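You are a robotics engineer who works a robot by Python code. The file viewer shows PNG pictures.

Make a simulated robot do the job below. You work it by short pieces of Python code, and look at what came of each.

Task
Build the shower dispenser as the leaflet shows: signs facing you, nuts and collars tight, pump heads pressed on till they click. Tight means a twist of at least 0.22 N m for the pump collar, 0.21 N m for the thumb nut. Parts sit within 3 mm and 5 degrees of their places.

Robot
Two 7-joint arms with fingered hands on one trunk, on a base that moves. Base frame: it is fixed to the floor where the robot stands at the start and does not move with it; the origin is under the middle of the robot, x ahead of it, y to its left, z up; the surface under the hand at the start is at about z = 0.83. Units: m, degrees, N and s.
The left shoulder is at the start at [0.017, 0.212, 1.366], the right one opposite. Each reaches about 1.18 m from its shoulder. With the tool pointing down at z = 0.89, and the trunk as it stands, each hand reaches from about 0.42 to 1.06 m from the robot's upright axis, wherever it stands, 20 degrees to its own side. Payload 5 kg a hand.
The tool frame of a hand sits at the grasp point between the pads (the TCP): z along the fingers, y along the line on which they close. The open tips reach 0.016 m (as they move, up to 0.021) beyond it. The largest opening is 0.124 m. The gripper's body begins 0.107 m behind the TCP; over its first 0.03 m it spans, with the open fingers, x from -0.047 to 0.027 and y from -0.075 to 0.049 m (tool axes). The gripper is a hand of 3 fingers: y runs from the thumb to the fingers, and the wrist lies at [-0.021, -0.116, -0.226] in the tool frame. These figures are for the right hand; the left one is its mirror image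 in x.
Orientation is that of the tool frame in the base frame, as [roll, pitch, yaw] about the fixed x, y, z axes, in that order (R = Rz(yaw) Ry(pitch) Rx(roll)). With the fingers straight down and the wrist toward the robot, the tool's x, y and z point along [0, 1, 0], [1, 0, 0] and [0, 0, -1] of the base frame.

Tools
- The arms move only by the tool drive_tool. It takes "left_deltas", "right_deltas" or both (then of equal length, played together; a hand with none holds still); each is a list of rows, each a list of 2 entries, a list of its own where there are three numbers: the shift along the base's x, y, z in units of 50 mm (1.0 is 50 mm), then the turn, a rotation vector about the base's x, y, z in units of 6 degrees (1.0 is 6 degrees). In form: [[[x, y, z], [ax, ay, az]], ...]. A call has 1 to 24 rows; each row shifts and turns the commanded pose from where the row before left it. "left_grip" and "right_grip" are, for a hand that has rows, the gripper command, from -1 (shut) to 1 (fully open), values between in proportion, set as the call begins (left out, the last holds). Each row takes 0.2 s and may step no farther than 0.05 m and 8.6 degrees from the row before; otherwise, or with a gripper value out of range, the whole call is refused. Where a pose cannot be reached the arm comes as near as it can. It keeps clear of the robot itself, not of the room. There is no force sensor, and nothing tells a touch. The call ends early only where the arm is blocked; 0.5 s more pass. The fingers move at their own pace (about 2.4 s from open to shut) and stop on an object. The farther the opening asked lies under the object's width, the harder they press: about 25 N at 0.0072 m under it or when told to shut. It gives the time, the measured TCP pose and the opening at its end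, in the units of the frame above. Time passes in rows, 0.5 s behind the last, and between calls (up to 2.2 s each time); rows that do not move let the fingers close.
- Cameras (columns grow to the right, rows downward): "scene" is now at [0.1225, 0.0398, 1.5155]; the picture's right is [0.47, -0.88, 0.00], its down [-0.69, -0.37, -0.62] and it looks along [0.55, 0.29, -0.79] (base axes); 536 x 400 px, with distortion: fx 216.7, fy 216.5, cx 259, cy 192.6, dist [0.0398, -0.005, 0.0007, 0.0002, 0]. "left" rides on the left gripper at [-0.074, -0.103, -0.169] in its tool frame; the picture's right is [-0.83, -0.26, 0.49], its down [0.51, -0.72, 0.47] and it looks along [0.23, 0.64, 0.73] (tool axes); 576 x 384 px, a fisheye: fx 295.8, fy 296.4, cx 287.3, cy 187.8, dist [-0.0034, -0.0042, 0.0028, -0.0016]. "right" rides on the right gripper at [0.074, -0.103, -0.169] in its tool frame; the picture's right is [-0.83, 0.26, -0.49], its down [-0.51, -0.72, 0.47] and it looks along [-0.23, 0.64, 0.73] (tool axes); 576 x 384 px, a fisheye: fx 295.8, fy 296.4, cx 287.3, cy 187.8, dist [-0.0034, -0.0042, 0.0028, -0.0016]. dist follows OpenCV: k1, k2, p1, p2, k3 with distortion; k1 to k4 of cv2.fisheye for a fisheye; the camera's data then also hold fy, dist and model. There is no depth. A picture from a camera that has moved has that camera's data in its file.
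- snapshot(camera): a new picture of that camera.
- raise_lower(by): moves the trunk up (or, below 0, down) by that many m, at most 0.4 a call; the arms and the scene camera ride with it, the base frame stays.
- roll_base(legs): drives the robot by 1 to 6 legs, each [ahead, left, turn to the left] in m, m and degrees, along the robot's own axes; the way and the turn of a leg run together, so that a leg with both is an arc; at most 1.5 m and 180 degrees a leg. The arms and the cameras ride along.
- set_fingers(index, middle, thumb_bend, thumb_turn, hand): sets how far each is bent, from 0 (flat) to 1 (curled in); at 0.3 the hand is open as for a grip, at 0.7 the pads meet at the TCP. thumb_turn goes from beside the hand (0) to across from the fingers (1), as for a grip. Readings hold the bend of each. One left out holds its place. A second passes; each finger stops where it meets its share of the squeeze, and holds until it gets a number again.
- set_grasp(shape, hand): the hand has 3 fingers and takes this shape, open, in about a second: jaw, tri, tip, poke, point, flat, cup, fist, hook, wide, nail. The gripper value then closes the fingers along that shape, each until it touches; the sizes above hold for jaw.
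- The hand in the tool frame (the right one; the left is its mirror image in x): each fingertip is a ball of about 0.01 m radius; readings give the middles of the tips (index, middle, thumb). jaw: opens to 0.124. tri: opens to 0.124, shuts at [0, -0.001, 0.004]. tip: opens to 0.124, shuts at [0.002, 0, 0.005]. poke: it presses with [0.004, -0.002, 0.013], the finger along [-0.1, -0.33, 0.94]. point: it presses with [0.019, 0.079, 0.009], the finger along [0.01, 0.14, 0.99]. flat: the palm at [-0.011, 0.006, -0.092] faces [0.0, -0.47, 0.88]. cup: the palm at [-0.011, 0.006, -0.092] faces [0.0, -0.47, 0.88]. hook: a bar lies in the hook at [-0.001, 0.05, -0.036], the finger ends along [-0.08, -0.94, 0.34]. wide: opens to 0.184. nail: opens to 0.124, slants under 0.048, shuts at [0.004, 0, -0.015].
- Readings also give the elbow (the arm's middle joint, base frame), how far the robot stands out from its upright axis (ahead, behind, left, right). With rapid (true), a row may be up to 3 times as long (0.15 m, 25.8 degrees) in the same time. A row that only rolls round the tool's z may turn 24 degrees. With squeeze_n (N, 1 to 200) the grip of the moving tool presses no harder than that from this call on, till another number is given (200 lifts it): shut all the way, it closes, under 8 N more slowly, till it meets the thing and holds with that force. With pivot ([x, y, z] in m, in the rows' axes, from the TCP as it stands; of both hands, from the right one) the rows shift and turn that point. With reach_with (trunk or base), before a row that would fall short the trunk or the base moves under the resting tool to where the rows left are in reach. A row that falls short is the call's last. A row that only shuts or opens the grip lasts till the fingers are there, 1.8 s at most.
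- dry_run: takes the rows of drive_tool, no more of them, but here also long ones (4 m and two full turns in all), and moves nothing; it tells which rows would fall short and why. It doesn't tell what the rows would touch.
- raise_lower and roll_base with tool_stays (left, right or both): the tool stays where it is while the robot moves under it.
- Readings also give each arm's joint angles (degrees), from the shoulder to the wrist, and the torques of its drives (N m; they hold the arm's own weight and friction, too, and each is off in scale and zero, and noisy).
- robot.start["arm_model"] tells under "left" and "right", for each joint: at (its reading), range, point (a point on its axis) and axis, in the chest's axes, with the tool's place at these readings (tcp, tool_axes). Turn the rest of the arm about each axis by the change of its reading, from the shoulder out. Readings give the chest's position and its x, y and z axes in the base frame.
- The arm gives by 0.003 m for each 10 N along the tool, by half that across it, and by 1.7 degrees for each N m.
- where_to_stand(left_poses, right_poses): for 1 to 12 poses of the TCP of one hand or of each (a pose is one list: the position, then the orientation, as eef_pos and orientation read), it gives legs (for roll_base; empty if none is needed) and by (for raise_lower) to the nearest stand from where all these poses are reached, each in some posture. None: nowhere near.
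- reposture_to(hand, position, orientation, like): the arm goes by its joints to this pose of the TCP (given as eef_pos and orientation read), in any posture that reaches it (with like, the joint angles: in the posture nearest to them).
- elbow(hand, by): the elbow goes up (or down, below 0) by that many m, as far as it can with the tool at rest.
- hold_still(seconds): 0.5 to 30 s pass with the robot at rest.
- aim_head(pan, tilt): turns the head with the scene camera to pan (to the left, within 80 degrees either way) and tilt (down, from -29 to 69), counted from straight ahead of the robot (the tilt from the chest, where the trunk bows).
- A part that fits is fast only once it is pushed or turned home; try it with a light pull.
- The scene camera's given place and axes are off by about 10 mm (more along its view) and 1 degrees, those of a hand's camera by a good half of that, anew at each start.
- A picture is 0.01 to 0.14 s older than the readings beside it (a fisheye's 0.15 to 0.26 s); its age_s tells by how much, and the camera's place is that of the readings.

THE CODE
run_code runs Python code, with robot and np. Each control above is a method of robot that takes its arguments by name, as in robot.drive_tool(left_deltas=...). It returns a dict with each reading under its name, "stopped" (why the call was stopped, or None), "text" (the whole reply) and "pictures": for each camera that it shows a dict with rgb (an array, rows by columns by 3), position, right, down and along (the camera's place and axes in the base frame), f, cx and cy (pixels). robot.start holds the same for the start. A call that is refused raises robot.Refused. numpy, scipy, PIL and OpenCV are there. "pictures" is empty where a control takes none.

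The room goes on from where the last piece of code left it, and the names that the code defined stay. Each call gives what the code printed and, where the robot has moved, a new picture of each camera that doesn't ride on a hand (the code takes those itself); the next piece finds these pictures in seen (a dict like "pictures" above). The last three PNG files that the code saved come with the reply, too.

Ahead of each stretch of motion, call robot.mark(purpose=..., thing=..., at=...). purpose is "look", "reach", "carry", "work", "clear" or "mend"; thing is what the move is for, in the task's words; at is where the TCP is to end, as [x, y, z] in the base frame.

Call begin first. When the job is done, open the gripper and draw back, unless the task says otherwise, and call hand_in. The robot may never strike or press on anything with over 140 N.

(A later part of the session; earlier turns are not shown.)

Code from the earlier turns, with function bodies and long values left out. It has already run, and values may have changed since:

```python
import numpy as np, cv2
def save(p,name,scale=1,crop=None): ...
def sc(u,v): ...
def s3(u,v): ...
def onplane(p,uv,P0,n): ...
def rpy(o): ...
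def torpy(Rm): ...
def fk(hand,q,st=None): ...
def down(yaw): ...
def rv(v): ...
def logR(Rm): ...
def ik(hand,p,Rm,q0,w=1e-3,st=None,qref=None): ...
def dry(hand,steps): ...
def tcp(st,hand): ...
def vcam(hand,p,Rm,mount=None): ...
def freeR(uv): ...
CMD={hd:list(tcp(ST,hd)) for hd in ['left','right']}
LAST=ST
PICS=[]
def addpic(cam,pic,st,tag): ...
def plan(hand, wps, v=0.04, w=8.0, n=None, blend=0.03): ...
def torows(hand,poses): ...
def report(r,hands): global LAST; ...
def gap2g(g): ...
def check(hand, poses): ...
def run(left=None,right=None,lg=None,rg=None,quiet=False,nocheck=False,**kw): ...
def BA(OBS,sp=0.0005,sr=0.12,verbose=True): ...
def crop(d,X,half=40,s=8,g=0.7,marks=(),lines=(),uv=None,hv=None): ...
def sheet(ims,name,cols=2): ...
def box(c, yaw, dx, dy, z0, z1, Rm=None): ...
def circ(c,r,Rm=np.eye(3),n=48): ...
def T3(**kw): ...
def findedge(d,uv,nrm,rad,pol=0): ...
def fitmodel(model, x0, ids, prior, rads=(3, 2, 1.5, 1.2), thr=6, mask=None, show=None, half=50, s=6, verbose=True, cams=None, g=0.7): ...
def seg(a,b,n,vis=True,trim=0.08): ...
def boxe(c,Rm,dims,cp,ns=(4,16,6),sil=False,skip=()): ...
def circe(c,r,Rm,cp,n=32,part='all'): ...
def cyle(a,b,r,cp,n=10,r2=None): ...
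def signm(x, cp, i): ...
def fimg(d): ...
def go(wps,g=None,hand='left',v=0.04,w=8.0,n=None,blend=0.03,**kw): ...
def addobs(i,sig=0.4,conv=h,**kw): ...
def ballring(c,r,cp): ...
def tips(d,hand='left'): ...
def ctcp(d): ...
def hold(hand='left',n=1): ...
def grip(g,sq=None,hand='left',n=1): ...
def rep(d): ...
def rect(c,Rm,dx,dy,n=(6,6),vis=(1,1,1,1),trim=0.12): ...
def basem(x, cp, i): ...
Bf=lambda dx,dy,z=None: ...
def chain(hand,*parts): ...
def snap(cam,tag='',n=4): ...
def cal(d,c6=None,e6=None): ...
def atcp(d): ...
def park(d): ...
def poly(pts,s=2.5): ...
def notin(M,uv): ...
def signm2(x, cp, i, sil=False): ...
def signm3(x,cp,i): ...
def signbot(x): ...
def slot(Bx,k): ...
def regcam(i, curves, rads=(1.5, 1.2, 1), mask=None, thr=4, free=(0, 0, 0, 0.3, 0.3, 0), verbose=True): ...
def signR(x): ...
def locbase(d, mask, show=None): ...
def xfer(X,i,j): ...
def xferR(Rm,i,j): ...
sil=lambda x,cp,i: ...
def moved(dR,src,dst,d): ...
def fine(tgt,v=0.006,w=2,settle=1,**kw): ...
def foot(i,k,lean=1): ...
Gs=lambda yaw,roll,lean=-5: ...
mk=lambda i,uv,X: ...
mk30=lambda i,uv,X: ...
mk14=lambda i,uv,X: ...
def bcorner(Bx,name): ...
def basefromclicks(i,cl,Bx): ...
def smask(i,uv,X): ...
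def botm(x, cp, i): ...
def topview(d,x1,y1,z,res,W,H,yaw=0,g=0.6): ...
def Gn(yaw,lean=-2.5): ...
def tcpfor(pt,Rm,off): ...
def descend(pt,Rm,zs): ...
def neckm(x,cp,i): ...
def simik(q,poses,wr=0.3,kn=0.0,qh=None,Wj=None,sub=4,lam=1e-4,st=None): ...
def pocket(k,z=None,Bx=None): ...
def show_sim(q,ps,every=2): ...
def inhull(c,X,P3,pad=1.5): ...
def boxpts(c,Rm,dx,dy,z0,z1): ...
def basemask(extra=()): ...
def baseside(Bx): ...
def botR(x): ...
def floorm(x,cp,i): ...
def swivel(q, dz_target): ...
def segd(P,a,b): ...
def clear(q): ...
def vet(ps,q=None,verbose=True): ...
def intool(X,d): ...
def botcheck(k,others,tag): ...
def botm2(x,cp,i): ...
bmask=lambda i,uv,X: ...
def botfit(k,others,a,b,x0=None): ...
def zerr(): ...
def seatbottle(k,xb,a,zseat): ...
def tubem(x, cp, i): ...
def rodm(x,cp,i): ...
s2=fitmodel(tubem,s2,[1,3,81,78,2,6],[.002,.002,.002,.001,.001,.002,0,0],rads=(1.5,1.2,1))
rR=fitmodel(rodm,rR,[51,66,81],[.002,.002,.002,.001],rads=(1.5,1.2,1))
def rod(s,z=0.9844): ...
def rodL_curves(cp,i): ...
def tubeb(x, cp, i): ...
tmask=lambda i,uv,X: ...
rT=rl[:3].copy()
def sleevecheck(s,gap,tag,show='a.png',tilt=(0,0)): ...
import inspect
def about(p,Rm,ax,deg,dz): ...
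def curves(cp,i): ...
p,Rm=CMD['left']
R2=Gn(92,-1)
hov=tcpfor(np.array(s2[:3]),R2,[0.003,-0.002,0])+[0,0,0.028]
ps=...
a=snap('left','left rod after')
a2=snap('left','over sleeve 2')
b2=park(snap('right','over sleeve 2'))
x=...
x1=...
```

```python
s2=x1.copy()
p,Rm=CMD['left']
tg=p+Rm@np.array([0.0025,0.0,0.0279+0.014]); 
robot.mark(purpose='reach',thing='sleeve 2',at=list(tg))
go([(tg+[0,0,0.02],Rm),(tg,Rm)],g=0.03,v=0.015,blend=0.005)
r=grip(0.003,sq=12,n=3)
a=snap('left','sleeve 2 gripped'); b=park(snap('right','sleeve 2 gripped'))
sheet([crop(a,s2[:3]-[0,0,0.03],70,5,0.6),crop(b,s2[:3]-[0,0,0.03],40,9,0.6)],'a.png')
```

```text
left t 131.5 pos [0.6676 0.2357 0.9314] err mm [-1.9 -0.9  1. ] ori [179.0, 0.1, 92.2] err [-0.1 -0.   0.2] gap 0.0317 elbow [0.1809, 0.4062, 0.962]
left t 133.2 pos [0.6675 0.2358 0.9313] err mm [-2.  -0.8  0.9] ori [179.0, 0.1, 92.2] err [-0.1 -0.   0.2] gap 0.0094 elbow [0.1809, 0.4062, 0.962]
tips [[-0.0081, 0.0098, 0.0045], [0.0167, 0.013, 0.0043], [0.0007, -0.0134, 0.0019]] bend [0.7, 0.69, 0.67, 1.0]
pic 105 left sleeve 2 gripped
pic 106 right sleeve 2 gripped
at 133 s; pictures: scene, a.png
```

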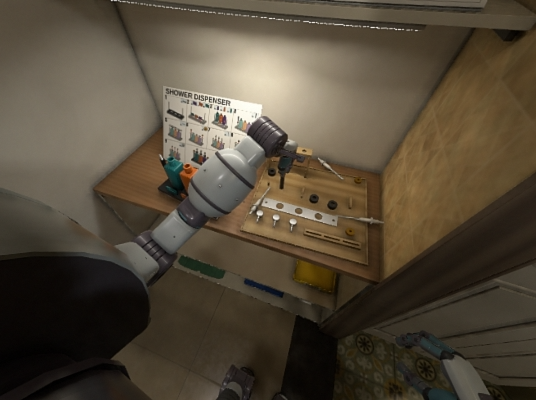

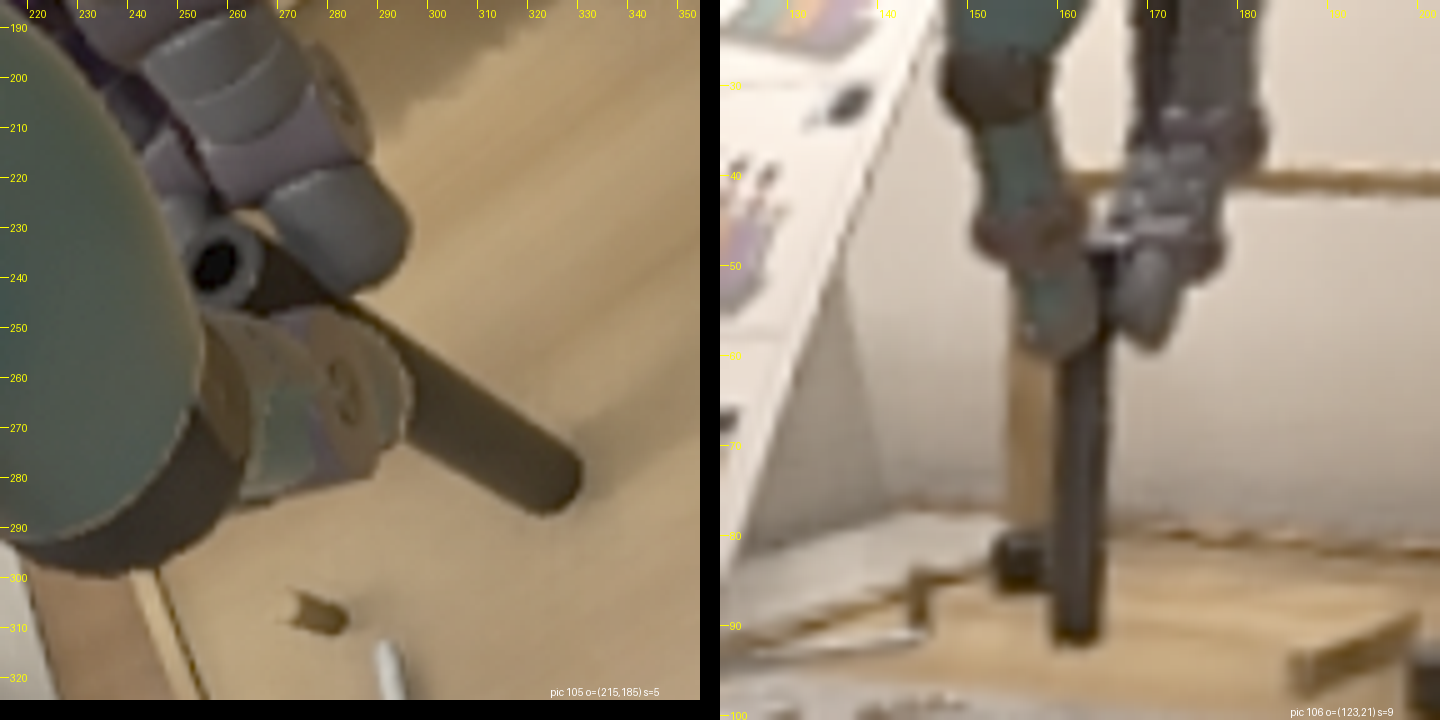

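```python
x=fitmodel(tubem,s2,[a['id'],b['id']],[.003,.003,.001,0,0.0003,0,3,3],rads=(3,2,1.5,1),mask=lambda i,uv,X:(X[:,2]<0.89)|((X[:,2]>0.94)&(i==a['id']))|((X[:,2]<0.915)&(i==b['id'])),show='a.png',half=45,s=8)
print(intool(x[:3],a), intool(x[:3]-rv([x[6],x[7],0])[:,2]*0.018,a))
```

```text
fit [ 0.6685  0.2374  0.9461  0.0076  0.0049  0.1067 -0.4347  2.3377] 
 sd [0.0004 0.0004 0.0005 0.     0.0003 0.     0.2175 0.1845] n [47, 40] med px 0.28
[ 0.0022  0.0008 -0.0148] [ 0.0021 -0.0002  0.0032]
at 133 s; pictures: a.png
```

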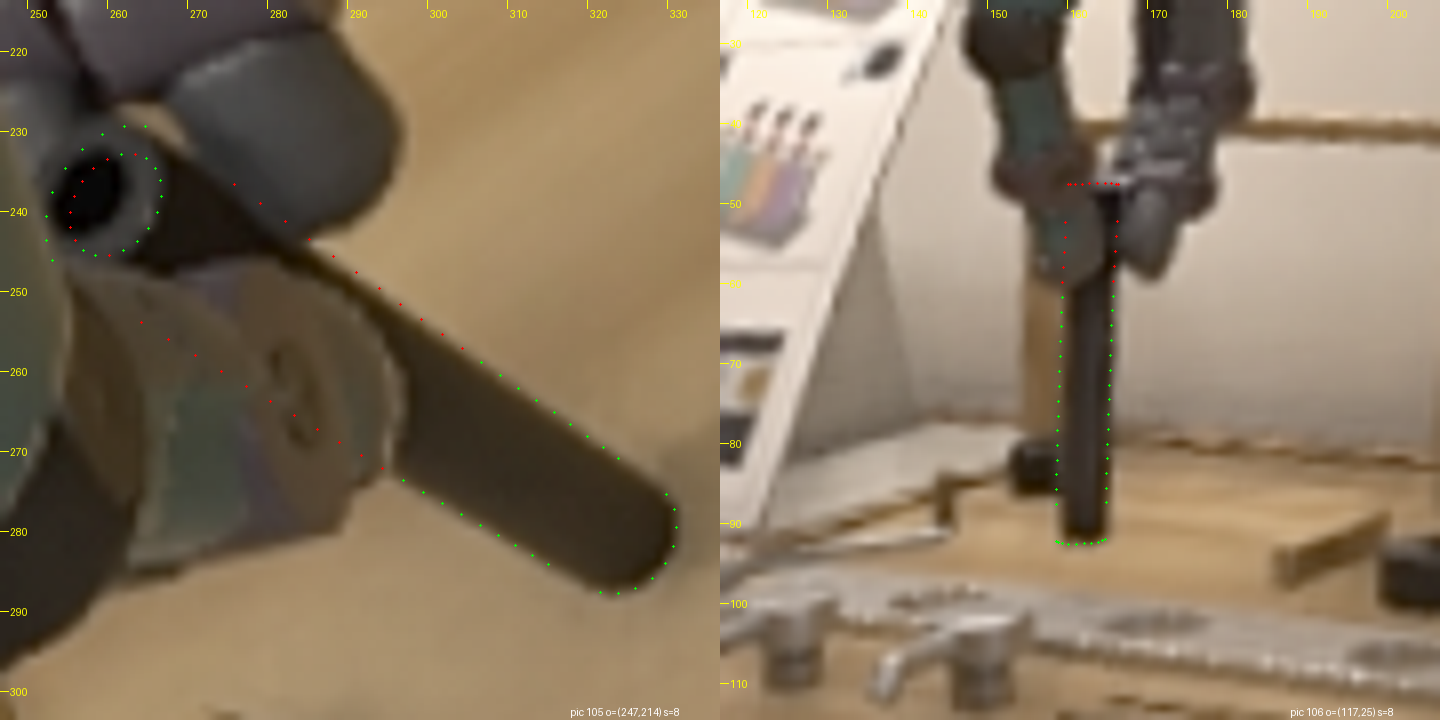

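```python
rL=rT.copy(); rT=np.array(rR[:3]); print(rL,rT)
p,Rm=CMD['left']
R3=Gn(88,-2)
foot=np.array([0.002,-0.002,0.0925])
tg=tcpfor(rT+[0,0,0.010],R3,foot)
robot.mark(purpose='carry',thing='sleeve 2',at=list(tg-[0,0,0.137]))
ps=plan('left',[(p+[-0.001,0,0.030],Rm)],v=0.008,blend=0.002)
run(ps)
a=snap('left','sleeve 2 lifted'); b=park(snap('right','sleeve 2 lifted'))
print(LAST['left_fingertips'])
x=fitmodel(tubeb,np.r_[s2[:2],0.838+0.03,0,0,0.0076,0.1062],[a['id'],b['id']],[.004,.004,.002,3,3,0,0],rads=(4,3,2,1.2,1),mask=tmask,show='a.png',half=45,s=8)
print(intool(x[:3],a), intool(x[:3]+rv([x[3],x[4],0])[:,2]*0.088,a))
```

```text
[0.4814 0.6425 0.9844] [0.4789 0.3925 0.9844]
left t 134.5 pos [0.6696 0.2353 0.9612] err mm [ 1.1 -1.3  0.8] ori [178.9, 0.2, 92.2] err [-0.2  -0.11  0.2 ] gap 0.0092 elbow [0.1936, 0.4072, 0.9669]
pic 107 left sleeve 2 lifted
pic 108 right sleeve 2 lifted
[[-0.0081, 0.0098, 0.0045], [0.0167, 0.013, 0.0043], [0.0002, -0.0132, 0.0024]]
fit [0.6663 0.2366 0.8664 0.2726 0.2875 0.0076 0.1062] 
 sd [0.0003 0.0002 0.0005 0.7766 0.9531 0.     0.    ] n [46, 70] med px 0.07
[ 0.0019 -0.0053  0.094 ] [ 0.0012 -0.0031  0.006 ]
at 135 s; pictures: scene, a.png
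```

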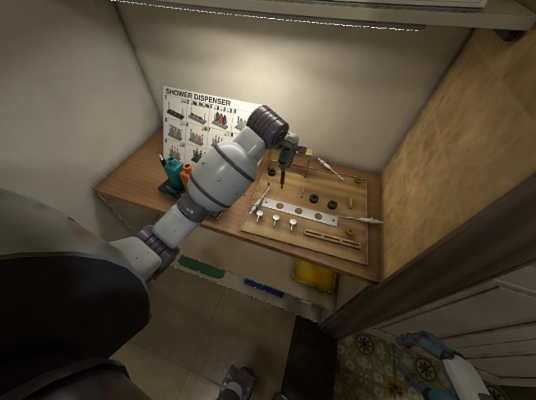

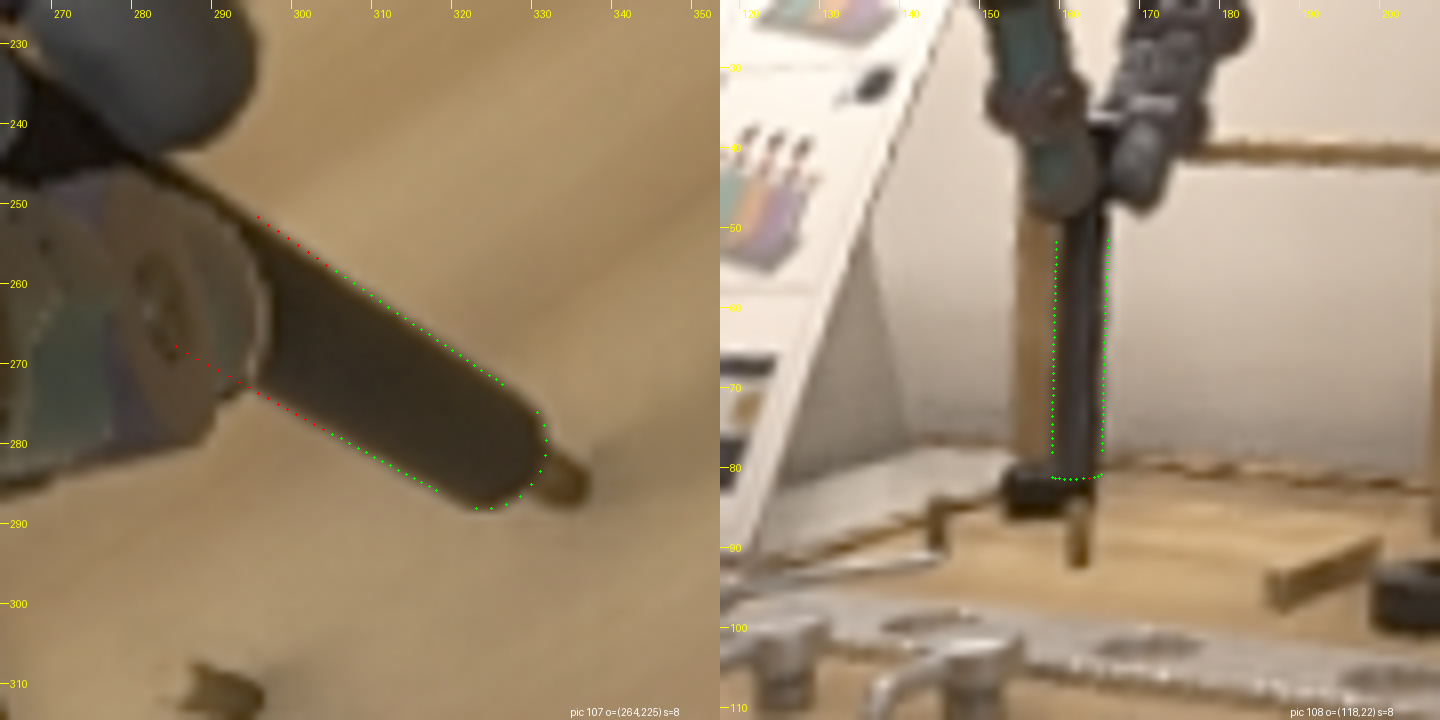

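```python
p,Rm=CMD['left']
R3=rv([0,0,-2])@Rm
foot=np.array([0.0019,-0.0048,0.0937])
tg=tcpfor(rT+[0,0,0.0065],R3,foot)
ps=chain('left',([(p+[-0.02,0.015,0.09],Rm),(tg+[0.02,-0.02,0.028],R3),(tg+[0,0,0.018],R3)],dict(v=0.028,w=5,blend=0.02)),([(tg,R3)],dict(v=0.008,blend=0.002)))
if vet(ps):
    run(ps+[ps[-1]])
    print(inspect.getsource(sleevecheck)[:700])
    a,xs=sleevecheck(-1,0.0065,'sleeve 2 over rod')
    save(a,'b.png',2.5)
```

```text
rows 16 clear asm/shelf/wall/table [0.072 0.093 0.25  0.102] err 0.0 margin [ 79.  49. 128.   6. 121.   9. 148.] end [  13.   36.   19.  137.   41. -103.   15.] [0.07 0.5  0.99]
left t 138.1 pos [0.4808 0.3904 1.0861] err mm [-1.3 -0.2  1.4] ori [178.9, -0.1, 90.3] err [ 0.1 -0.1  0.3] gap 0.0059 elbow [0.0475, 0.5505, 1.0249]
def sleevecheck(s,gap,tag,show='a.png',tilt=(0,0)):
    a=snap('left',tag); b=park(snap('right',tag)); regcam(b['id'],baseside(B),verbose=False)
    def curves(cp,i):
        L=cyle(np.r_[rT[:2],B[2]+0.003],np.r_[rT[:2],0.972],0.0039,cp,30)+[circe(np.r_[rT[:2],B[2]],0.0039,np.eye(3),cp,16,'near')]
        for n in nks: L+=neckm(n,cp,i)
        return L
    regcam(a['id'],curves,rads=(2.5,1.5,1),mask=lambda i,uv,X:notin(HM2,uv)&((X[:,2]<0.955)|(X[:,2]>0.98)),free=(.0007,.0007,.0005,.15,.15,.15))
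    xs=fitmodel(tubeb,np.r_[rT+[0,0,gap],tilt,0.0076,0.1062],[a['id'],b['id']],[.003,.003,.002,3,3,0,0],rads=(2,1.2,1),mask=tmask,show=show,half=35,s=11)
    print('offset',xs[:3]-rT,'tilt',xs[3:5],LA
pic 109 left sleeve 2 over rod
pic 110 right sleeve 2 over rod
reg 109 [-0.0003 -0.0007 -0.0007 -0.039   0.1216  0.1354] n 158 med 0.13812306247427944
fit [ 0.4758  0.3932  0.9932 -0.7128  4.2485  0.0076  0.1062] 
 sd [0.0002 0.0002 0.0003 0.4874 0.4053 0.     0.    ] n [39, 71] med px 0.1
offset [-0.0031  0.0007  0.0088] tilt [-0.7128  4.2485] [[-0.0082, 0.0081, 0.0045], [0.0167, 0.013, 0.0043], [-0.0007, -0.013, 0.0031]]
at 138 s; pictures: scene, a.png, b.png
```

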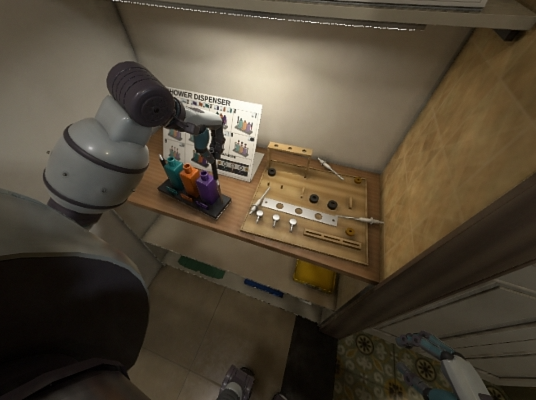

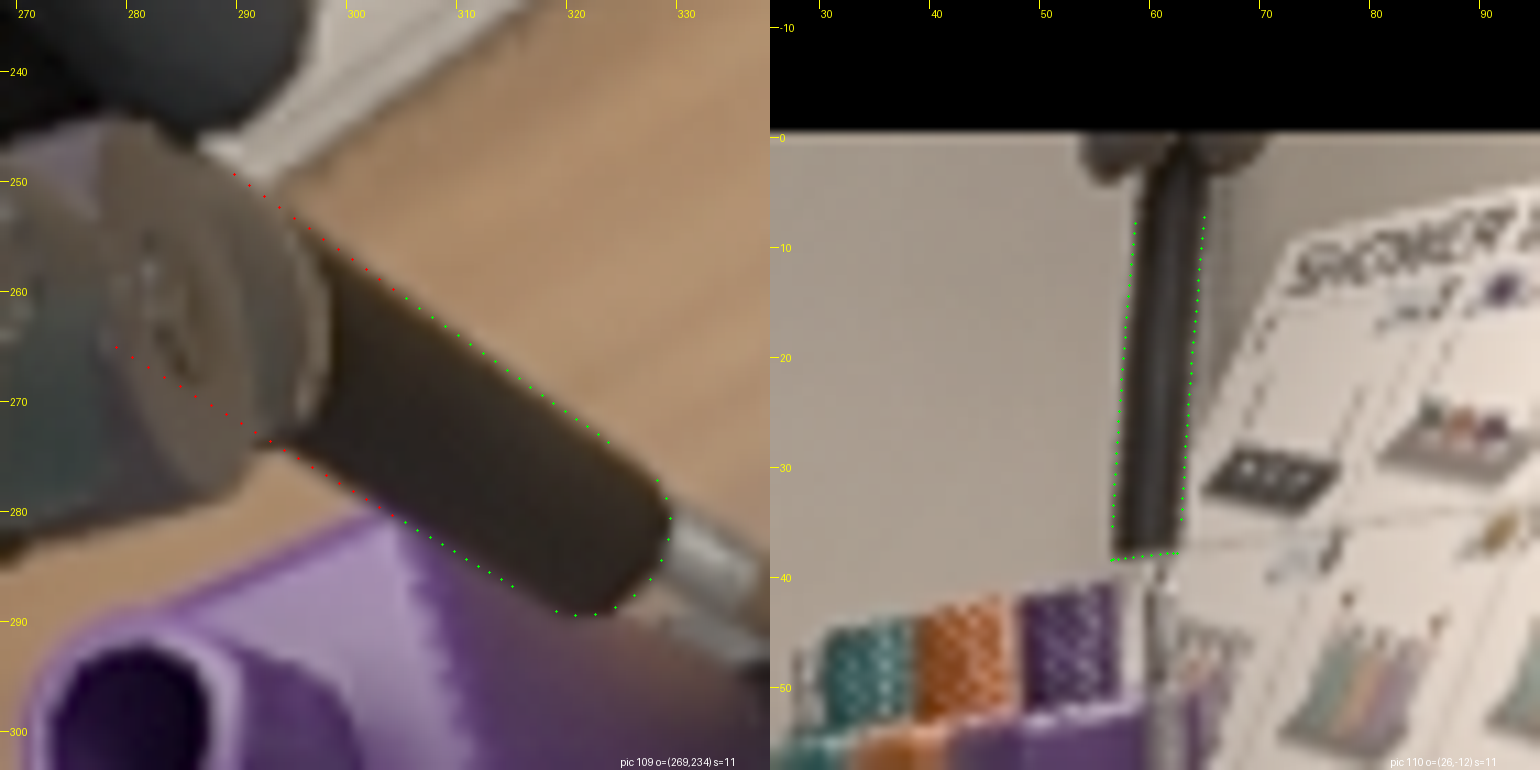

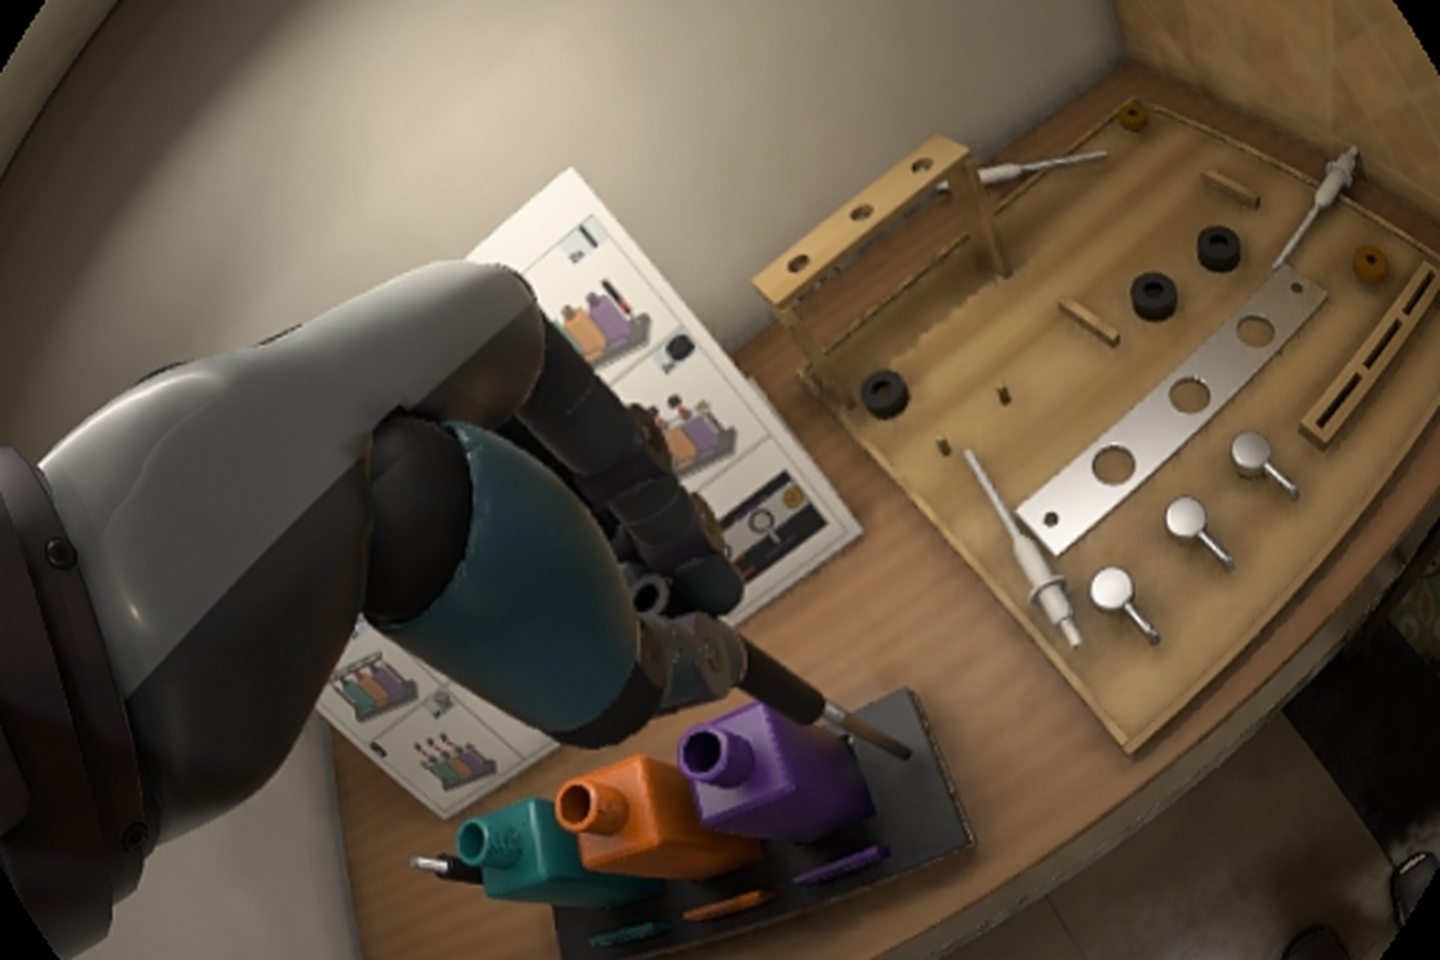

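```python
dR=rv([xs[3],xs[4],0]).T
tg=moved(dR,xs[:3],rT+[0,0,0.0045],a); print(tg[0]-CMD['left'][0])
ps=plan('left',[tg],v=0.004,w=2,blend=0.0005)
if vet(ps):
    run(ps+[ps[-1]])
    a,xs=sleevecheck(-1,0.0045,'sleeve 2 over rod 2')
```

```text
[-0.0037 -0.0018 -0.0043]
rows 3 clear asm/shelf/wall/table [0.236 0.218 0.208 0.245] err 0.0 margin [ 72.  65. 128.   4. 120.  19. 151.] end [  6.  42.  19. 140.  42. -93.  20.] [0.03 0.54 1.01]
left t 139.1 pos [0.478  0.3876 1.0813] err mm [-0.4 -1.1  1. ] ori [175.1, -0.9, 89.9] err [ 0.19  0.35 -0.12] gap 0.0059 elbow [0.0272, 0.5371, 1.0159]
pic 111 left sleeve 2 over rod 2
pic 112 right sleeve 2 over rod 2
reg 111 [ 0.0006  0.     -0.0005 -0.077   0.2564  0.1516] n 168 med 0.1413993286784811
fit [ 0.479   0.3925  0.989  -0.5362  1.1805  0.0076  0.1062] 
 sd [0.0002 0.0002 0.0003 0.5159 0.4687 0.     0.    ] n [39, 71] med px 0.11
offset [ 0.0001 -0.      0.0046] tilt [-0.5362  1.1805] [[-0.0082, 0.0081, 0.0045], [0.0167, 0.013, 0.0043], [-0.0007, -0.013, 0.0031]]
at 139 s; pictures: scene, a.png
```

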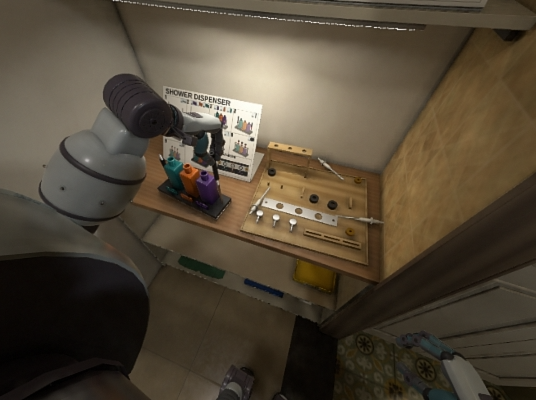

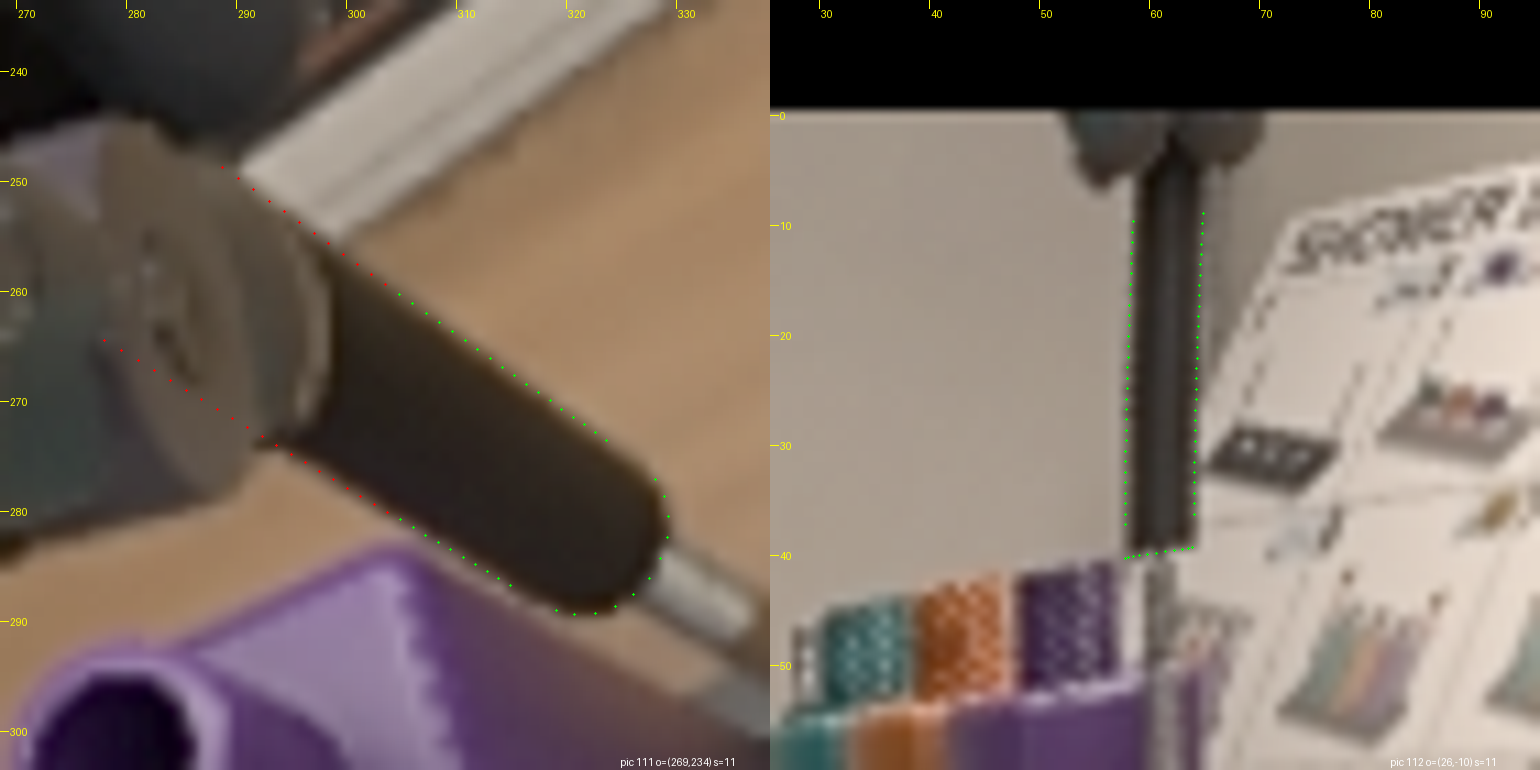

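```python
p,Rm=CMD['left']
ps=plan('left',[(p+[0,0,-0.011],Rm)],v=0.003,w=1,blend=0.0005)
run(ps+[ps[-1]])
a,xs=sleevecheck(-1,-0.0064,'sleeve 2 entering')
```

```text
left t 140.4 pos [0.4794 0.3886 1.077 ] err mm [ 1.  -0.1  7.7] ori [174.5, -1.0, 89.9] err [ 0.29 -0.25 -0.13] gap 0.0049 elbow [0.0233, 0.5369, 1.0125]
pic 113 left sleeve 2 entering
pic 114 right sleeve 2 entering
reg 113 [ 0.0001 -0.0013 -0.0016  0.0196  0.0421  0.1054] n 169 med 0.10047626437459131
fit [ 0.4802  0.3921  0.9778 -0.2533  1.7661  0.0076  0.1062] 
 sd [0.0004 0.0003 0.0006 0.5614 0.6039 0.     0.    ] n [39, 68] med px 0.09
offset [ 0.0013 -0.0004 -0.0066] tilt [-0.2533  1.7661] [[-0.0084, 0.007, 0.004], [0.0167, 0.013, 0.0043], [-0.0013, -0.0106, 0.002]]
at 140 s; pictures: scene, a.png
```

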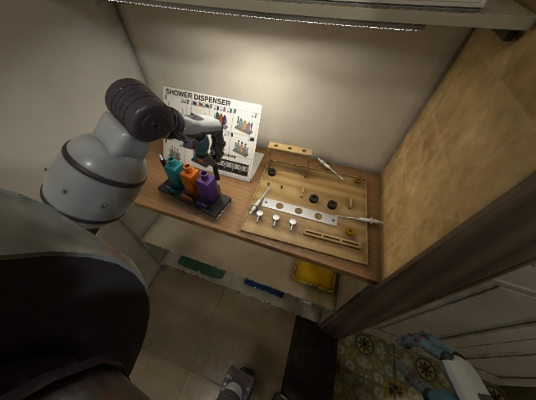

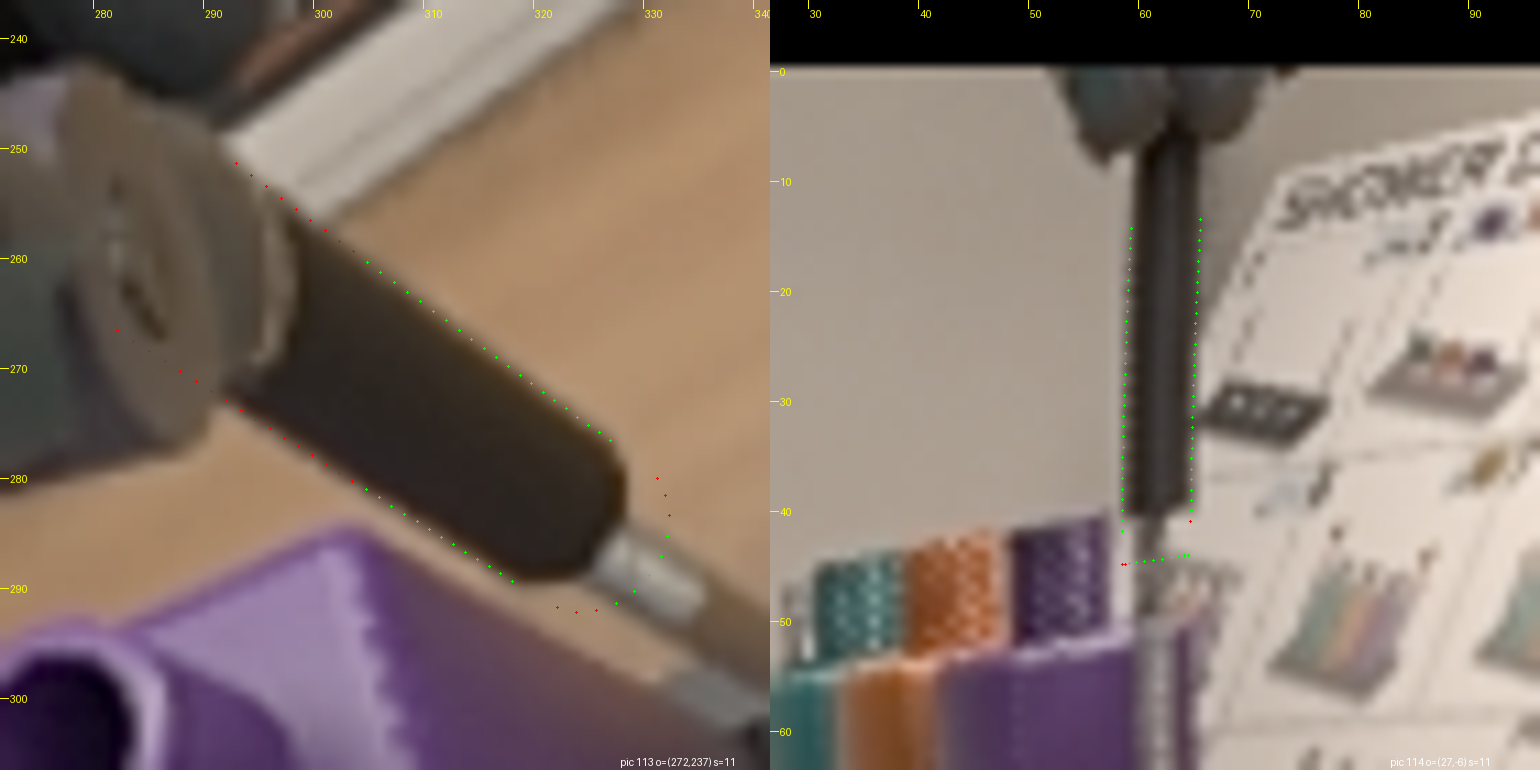

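```python
b=PICS[114]
xs=fitmodel(tubeb,np.r_[rT+[0.001,0,0.003],0,1.7,0.0076,0.1062],[113,114],[.003,.003,.002,3,3,0,0],rads=(2,1.2,1),mask=tmask)
print(xs[:3]-rT)
def rodl(p,r=0.004): 
    return [[p+[r,0,0],p+[r,0,-0.1]],[p+[-r,0,0],p+[-r,0,-0.1]]]
ims=[crop(PICS[i],rT,14,25,0.6,marks=[rT,rT-[0,0,0.01],rT-[0,0,0.02]]) for i in (111,112,113,114)]
sheet(ims,'a.png')
```

```text
fit [ 0.4804  0.392   0.9869 -0.1879  1.7539  0.0076  0.1062] 
 sd [0.0002 0.0002 0.0003 0.4993 0.4206 0.     0.    ] n [37, 71] med px 0.06
[ 0.0015 -0.0005  0.0025]
at 140 s; pictures: a.png
```

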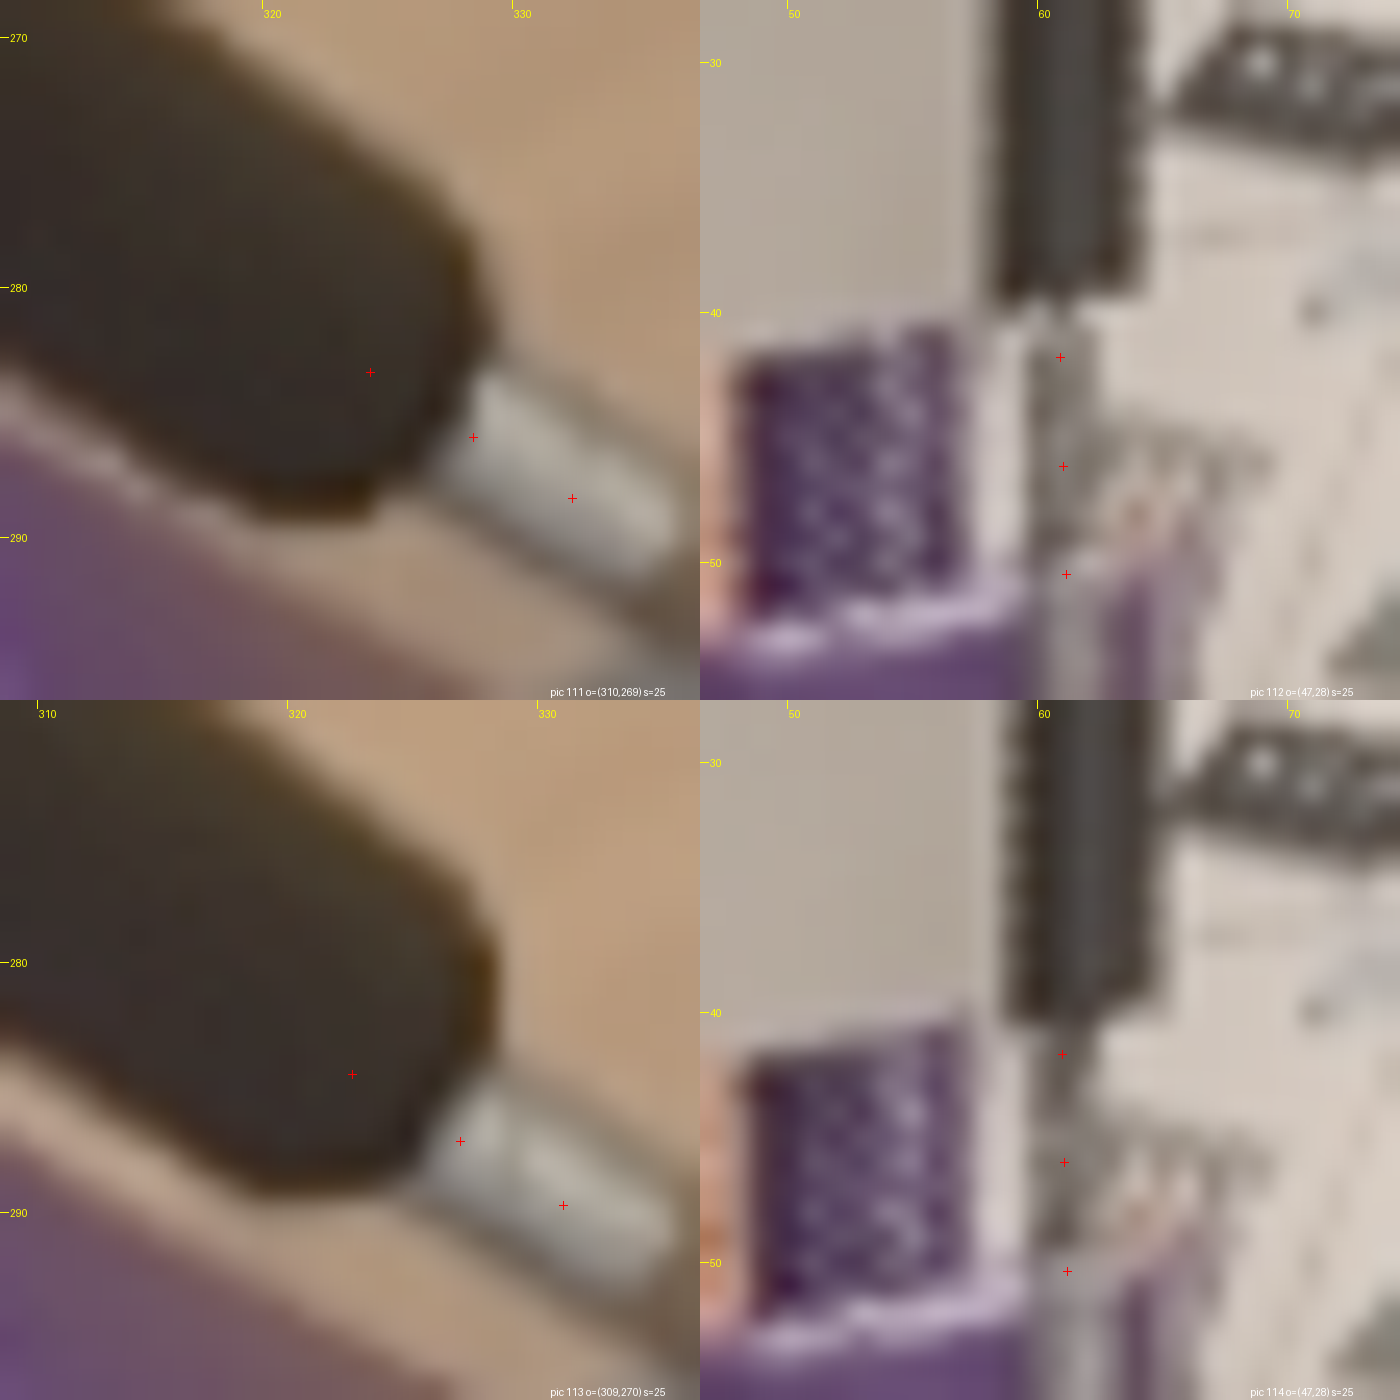

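```python
robot.mark(purpose='mend',thing='sleeve 2',at=list(CMD['left'][0]+[-0.001,0,0.006]))
p,Rm=CMD['left']
ps=[(p+[-0.0002,0,0.003],Rm),(p+[-0.0006,0.0002,0.0055],Rm),(p+[-0.0012,0.0004,0.006],Rm),(p+[-0.0016,0.0005,0.006],Rm)]
run(ps+[ps[-1]])
a,xs=sleevecheck(-1,0.001,'sleeve 2 entering 2',tilt=(0,1.5))
```

```text
left t 141.8 pos [0.4778 0.3881 1.078 ] err mm [ 1.  -1.1  2.7] ori [174.6, -0.9, 89.9] err [ 0.19 -0.15 -0.13] gap 0.0042 elbow [0.0231, 0.5396, 1.0117]
pic 115 left sleeve 2 entering 2
pic 116 right sleeve 2 entering 2
reg 115 [-0.0003  0.0002 -0.0022  0.0485 -0.0632  0.1405] n 166 med 0.10976215380665112
fit [ 0.4803  0.392   0.9873 -0.8036  0.0167  0.0076  0.1062] 
 sd [0.0002 0.0002 0.0003 0.494  0.4531 0.     0.    ] n [39, 71] med px 0.12
offset [ 0.0014 -0.0004  0.0029] tilt [-0.8036  0.0167] [[-0.0087, 0.0071, 0.0057], [0.0157, 0.0129, 0.0047], [-0.0017, -0.012, 0.004]]
at 142 s; pictures: scene, a.png
```

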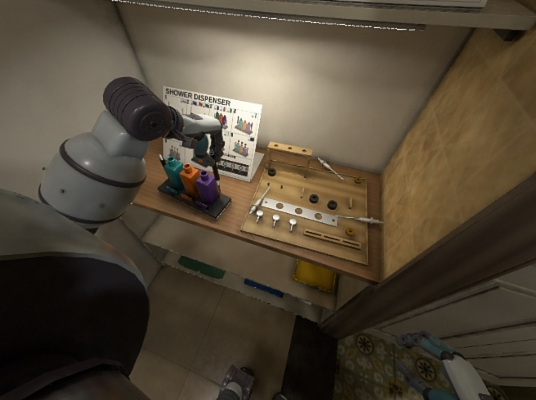

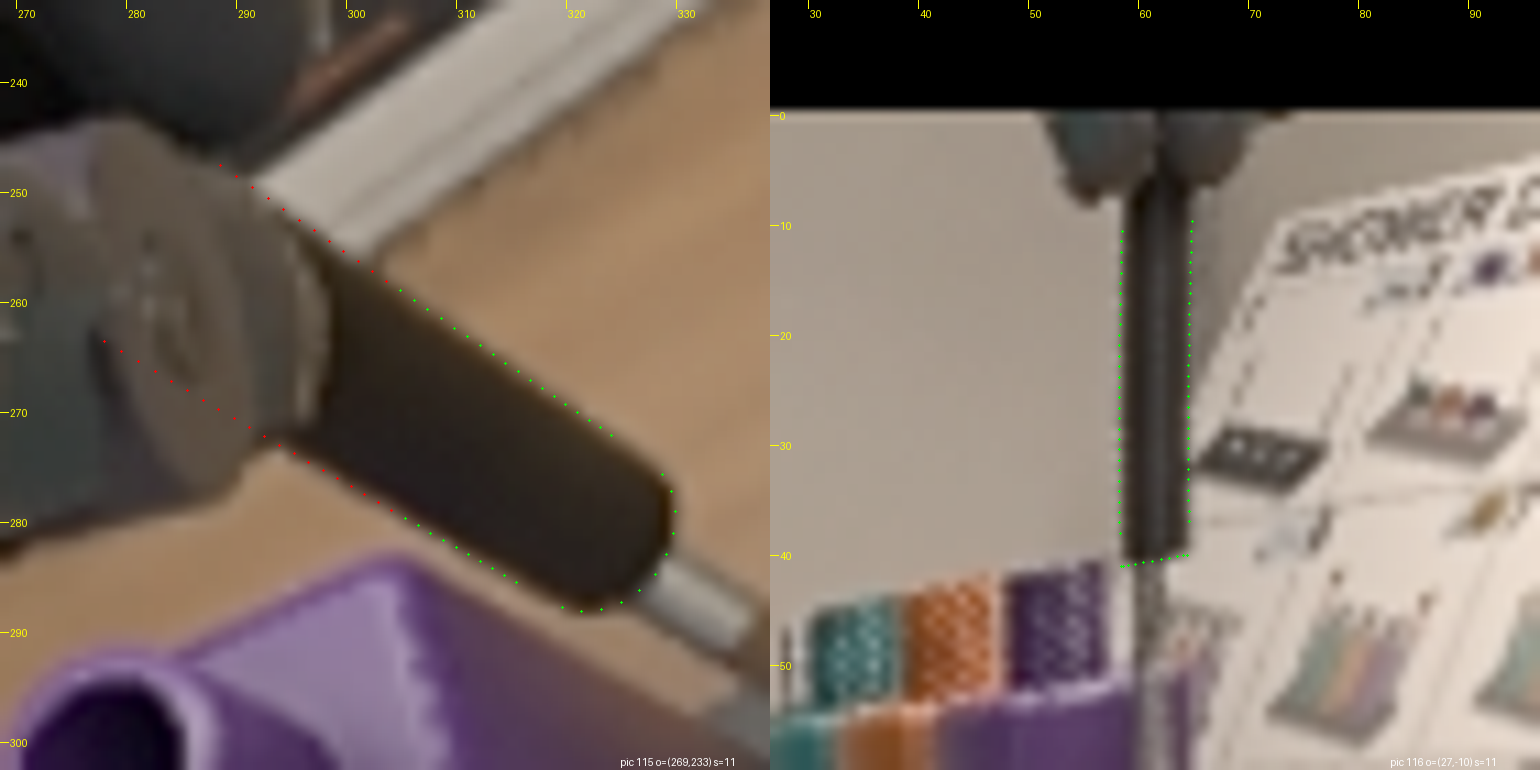

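```python
p,Rm=CMD['left']
ps=[(p+[0,0,0.002],Rm),(p+[-0.0003,0.0001,0.0035],Rm)]
run(ps+[ps[-1]])
a,xs=sleevecheck(-1,0.005,'sleeve 2 free',tilt=(0,0.5))
```

```text
left t 142.5 pos [0.4753 0.3883 1.0809] err mm [-1.2 -1.   2.1] ori [174.6, -0.7, 89.9] err [-0.01 -0.15 -0.13] gap 0.0047 elbow [0.0199, 0.5363, 1.0153]
pic 117 left sleeve 2 free
pic 118 right sleeve 2 free
reg 117 [ 0.0001 -0.0001 -0.003   0.0524 -0.0254  0.1966] n 162 med 0.12386223660198233
fit [ 0.4796  0.3897  0.9879 -3.2792  0.2079  0.0076  0.1062] 
 sd [0.0002 0.0002 0.0003 0.5015 0.4059 0.     0.    ] n [41, 71] med px 0.08
offset [ 0.0007 -0.0028  0.0035] tilt [-3.2792  0.2079] [[-0.0087, 0.008, 0.0059], [0.0159, 0.0137, 0.0049], [-0.001, -0.0131, 0.0024]]
at 143 s; pictures: scene, a.png
```

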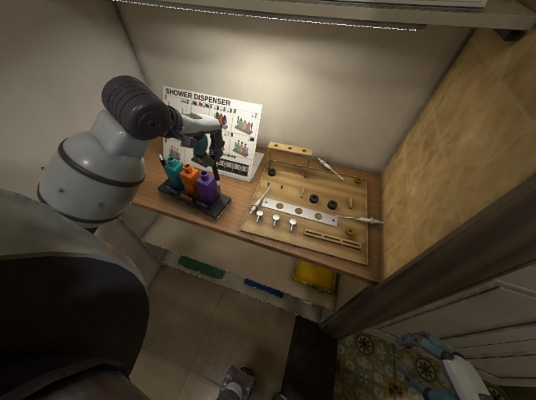

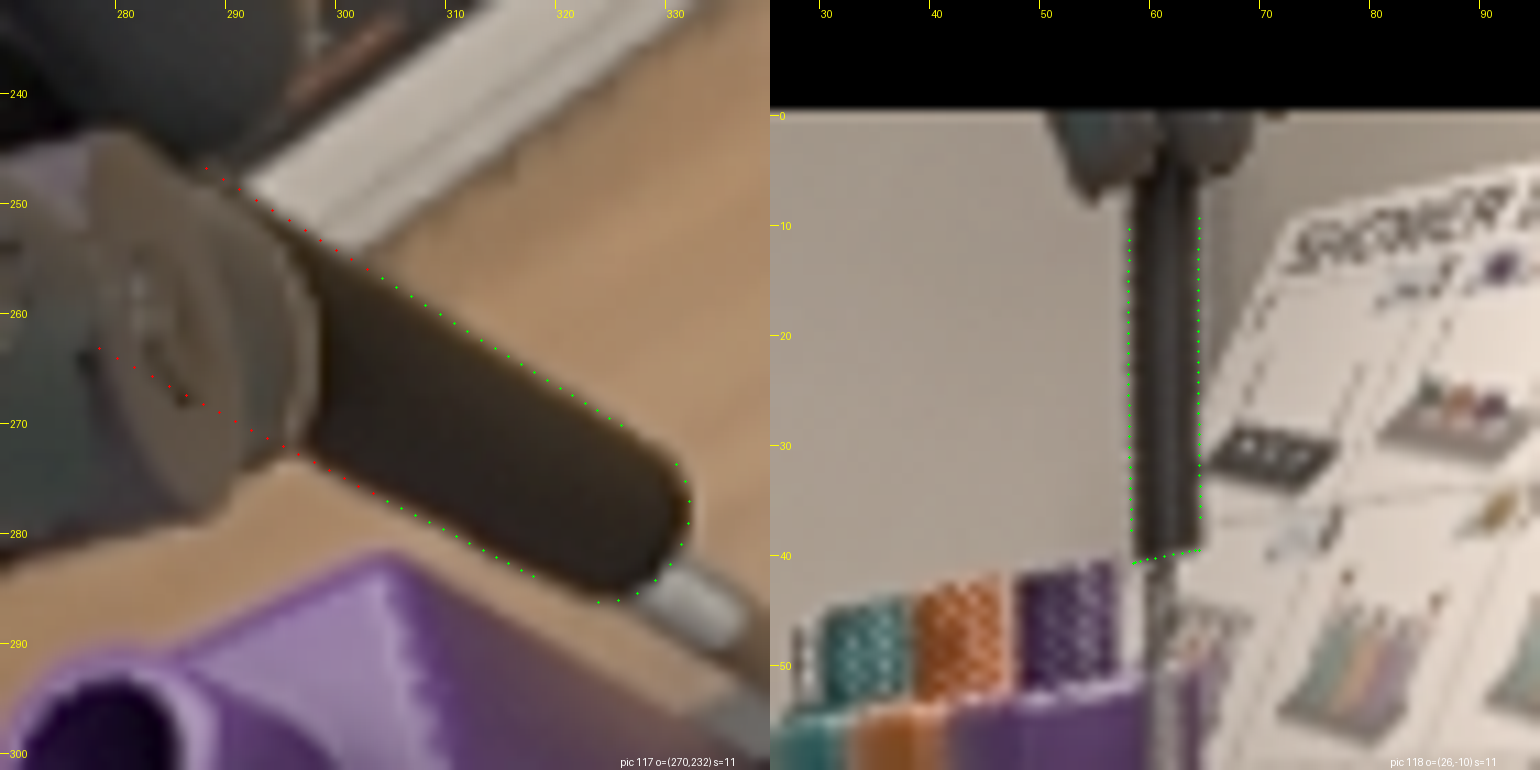

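```python
dR=rv([xs[3]*0.8,xs[4]*0.8,0]).T
tg=moved(dR,xs[:3],rT+[0,0,0.0042],a); print(tg[0]-CMD['left'][0])
ps=plan('left',[tg],v=0.003,w=1.2,blend=0.0005)
if vet(ps):
    run(ps+[ps[-1]])
    a,xs=sleevecheck(-1,0.0042,'sleeve 2 over rod 3')
```

```text
[-0.001  -0.0014  0.0006]
rows 3 clear asm/shelf/wall/table [0.24  0.236 0.208 0.253] err 0.0 margin [ 72.  65. 128.   3. 123.  22. 152.] end [  6.  42.  18. 141.  39. -93.  20.] [0.02 0.54 1.02]
left t 143.8 pos [0.4745 0.3892 1.0819] err mm [-0.9  1.2  2.5] ori [174.8, -3.3, 89.9] err [-0.04  0.22 -0.12] gap 0.0047 elbow [0.0237, 0.541, 1.0212]
pic 119 left sleeve 2 over rod 3
pic 120 right sleeve 2 over rod 3
reg 119 [ 0.0003 -0.0007 -0.0017  0.0481  0.0217  0.1136] n 161 med 0.09856628194765972
fit [0.4774 0.3934 0.9895 0.2489 0.5378 0.0076 0.1062] 
 sd [0.0002 0.0002 0.0004 0.5065 0.4435 0.     0.    ] n [41, 71] med px 0.13
offset [-0.0015  0.0009  0.0051] tilt [0.2489 0.5378] [[-0.0087, 0.008, 0.0059], [0.0159, 0.0137, 0.0049], [-0.0006, -0.0127, 0.003]]
at 144 s; pictures: scene, a.png
```

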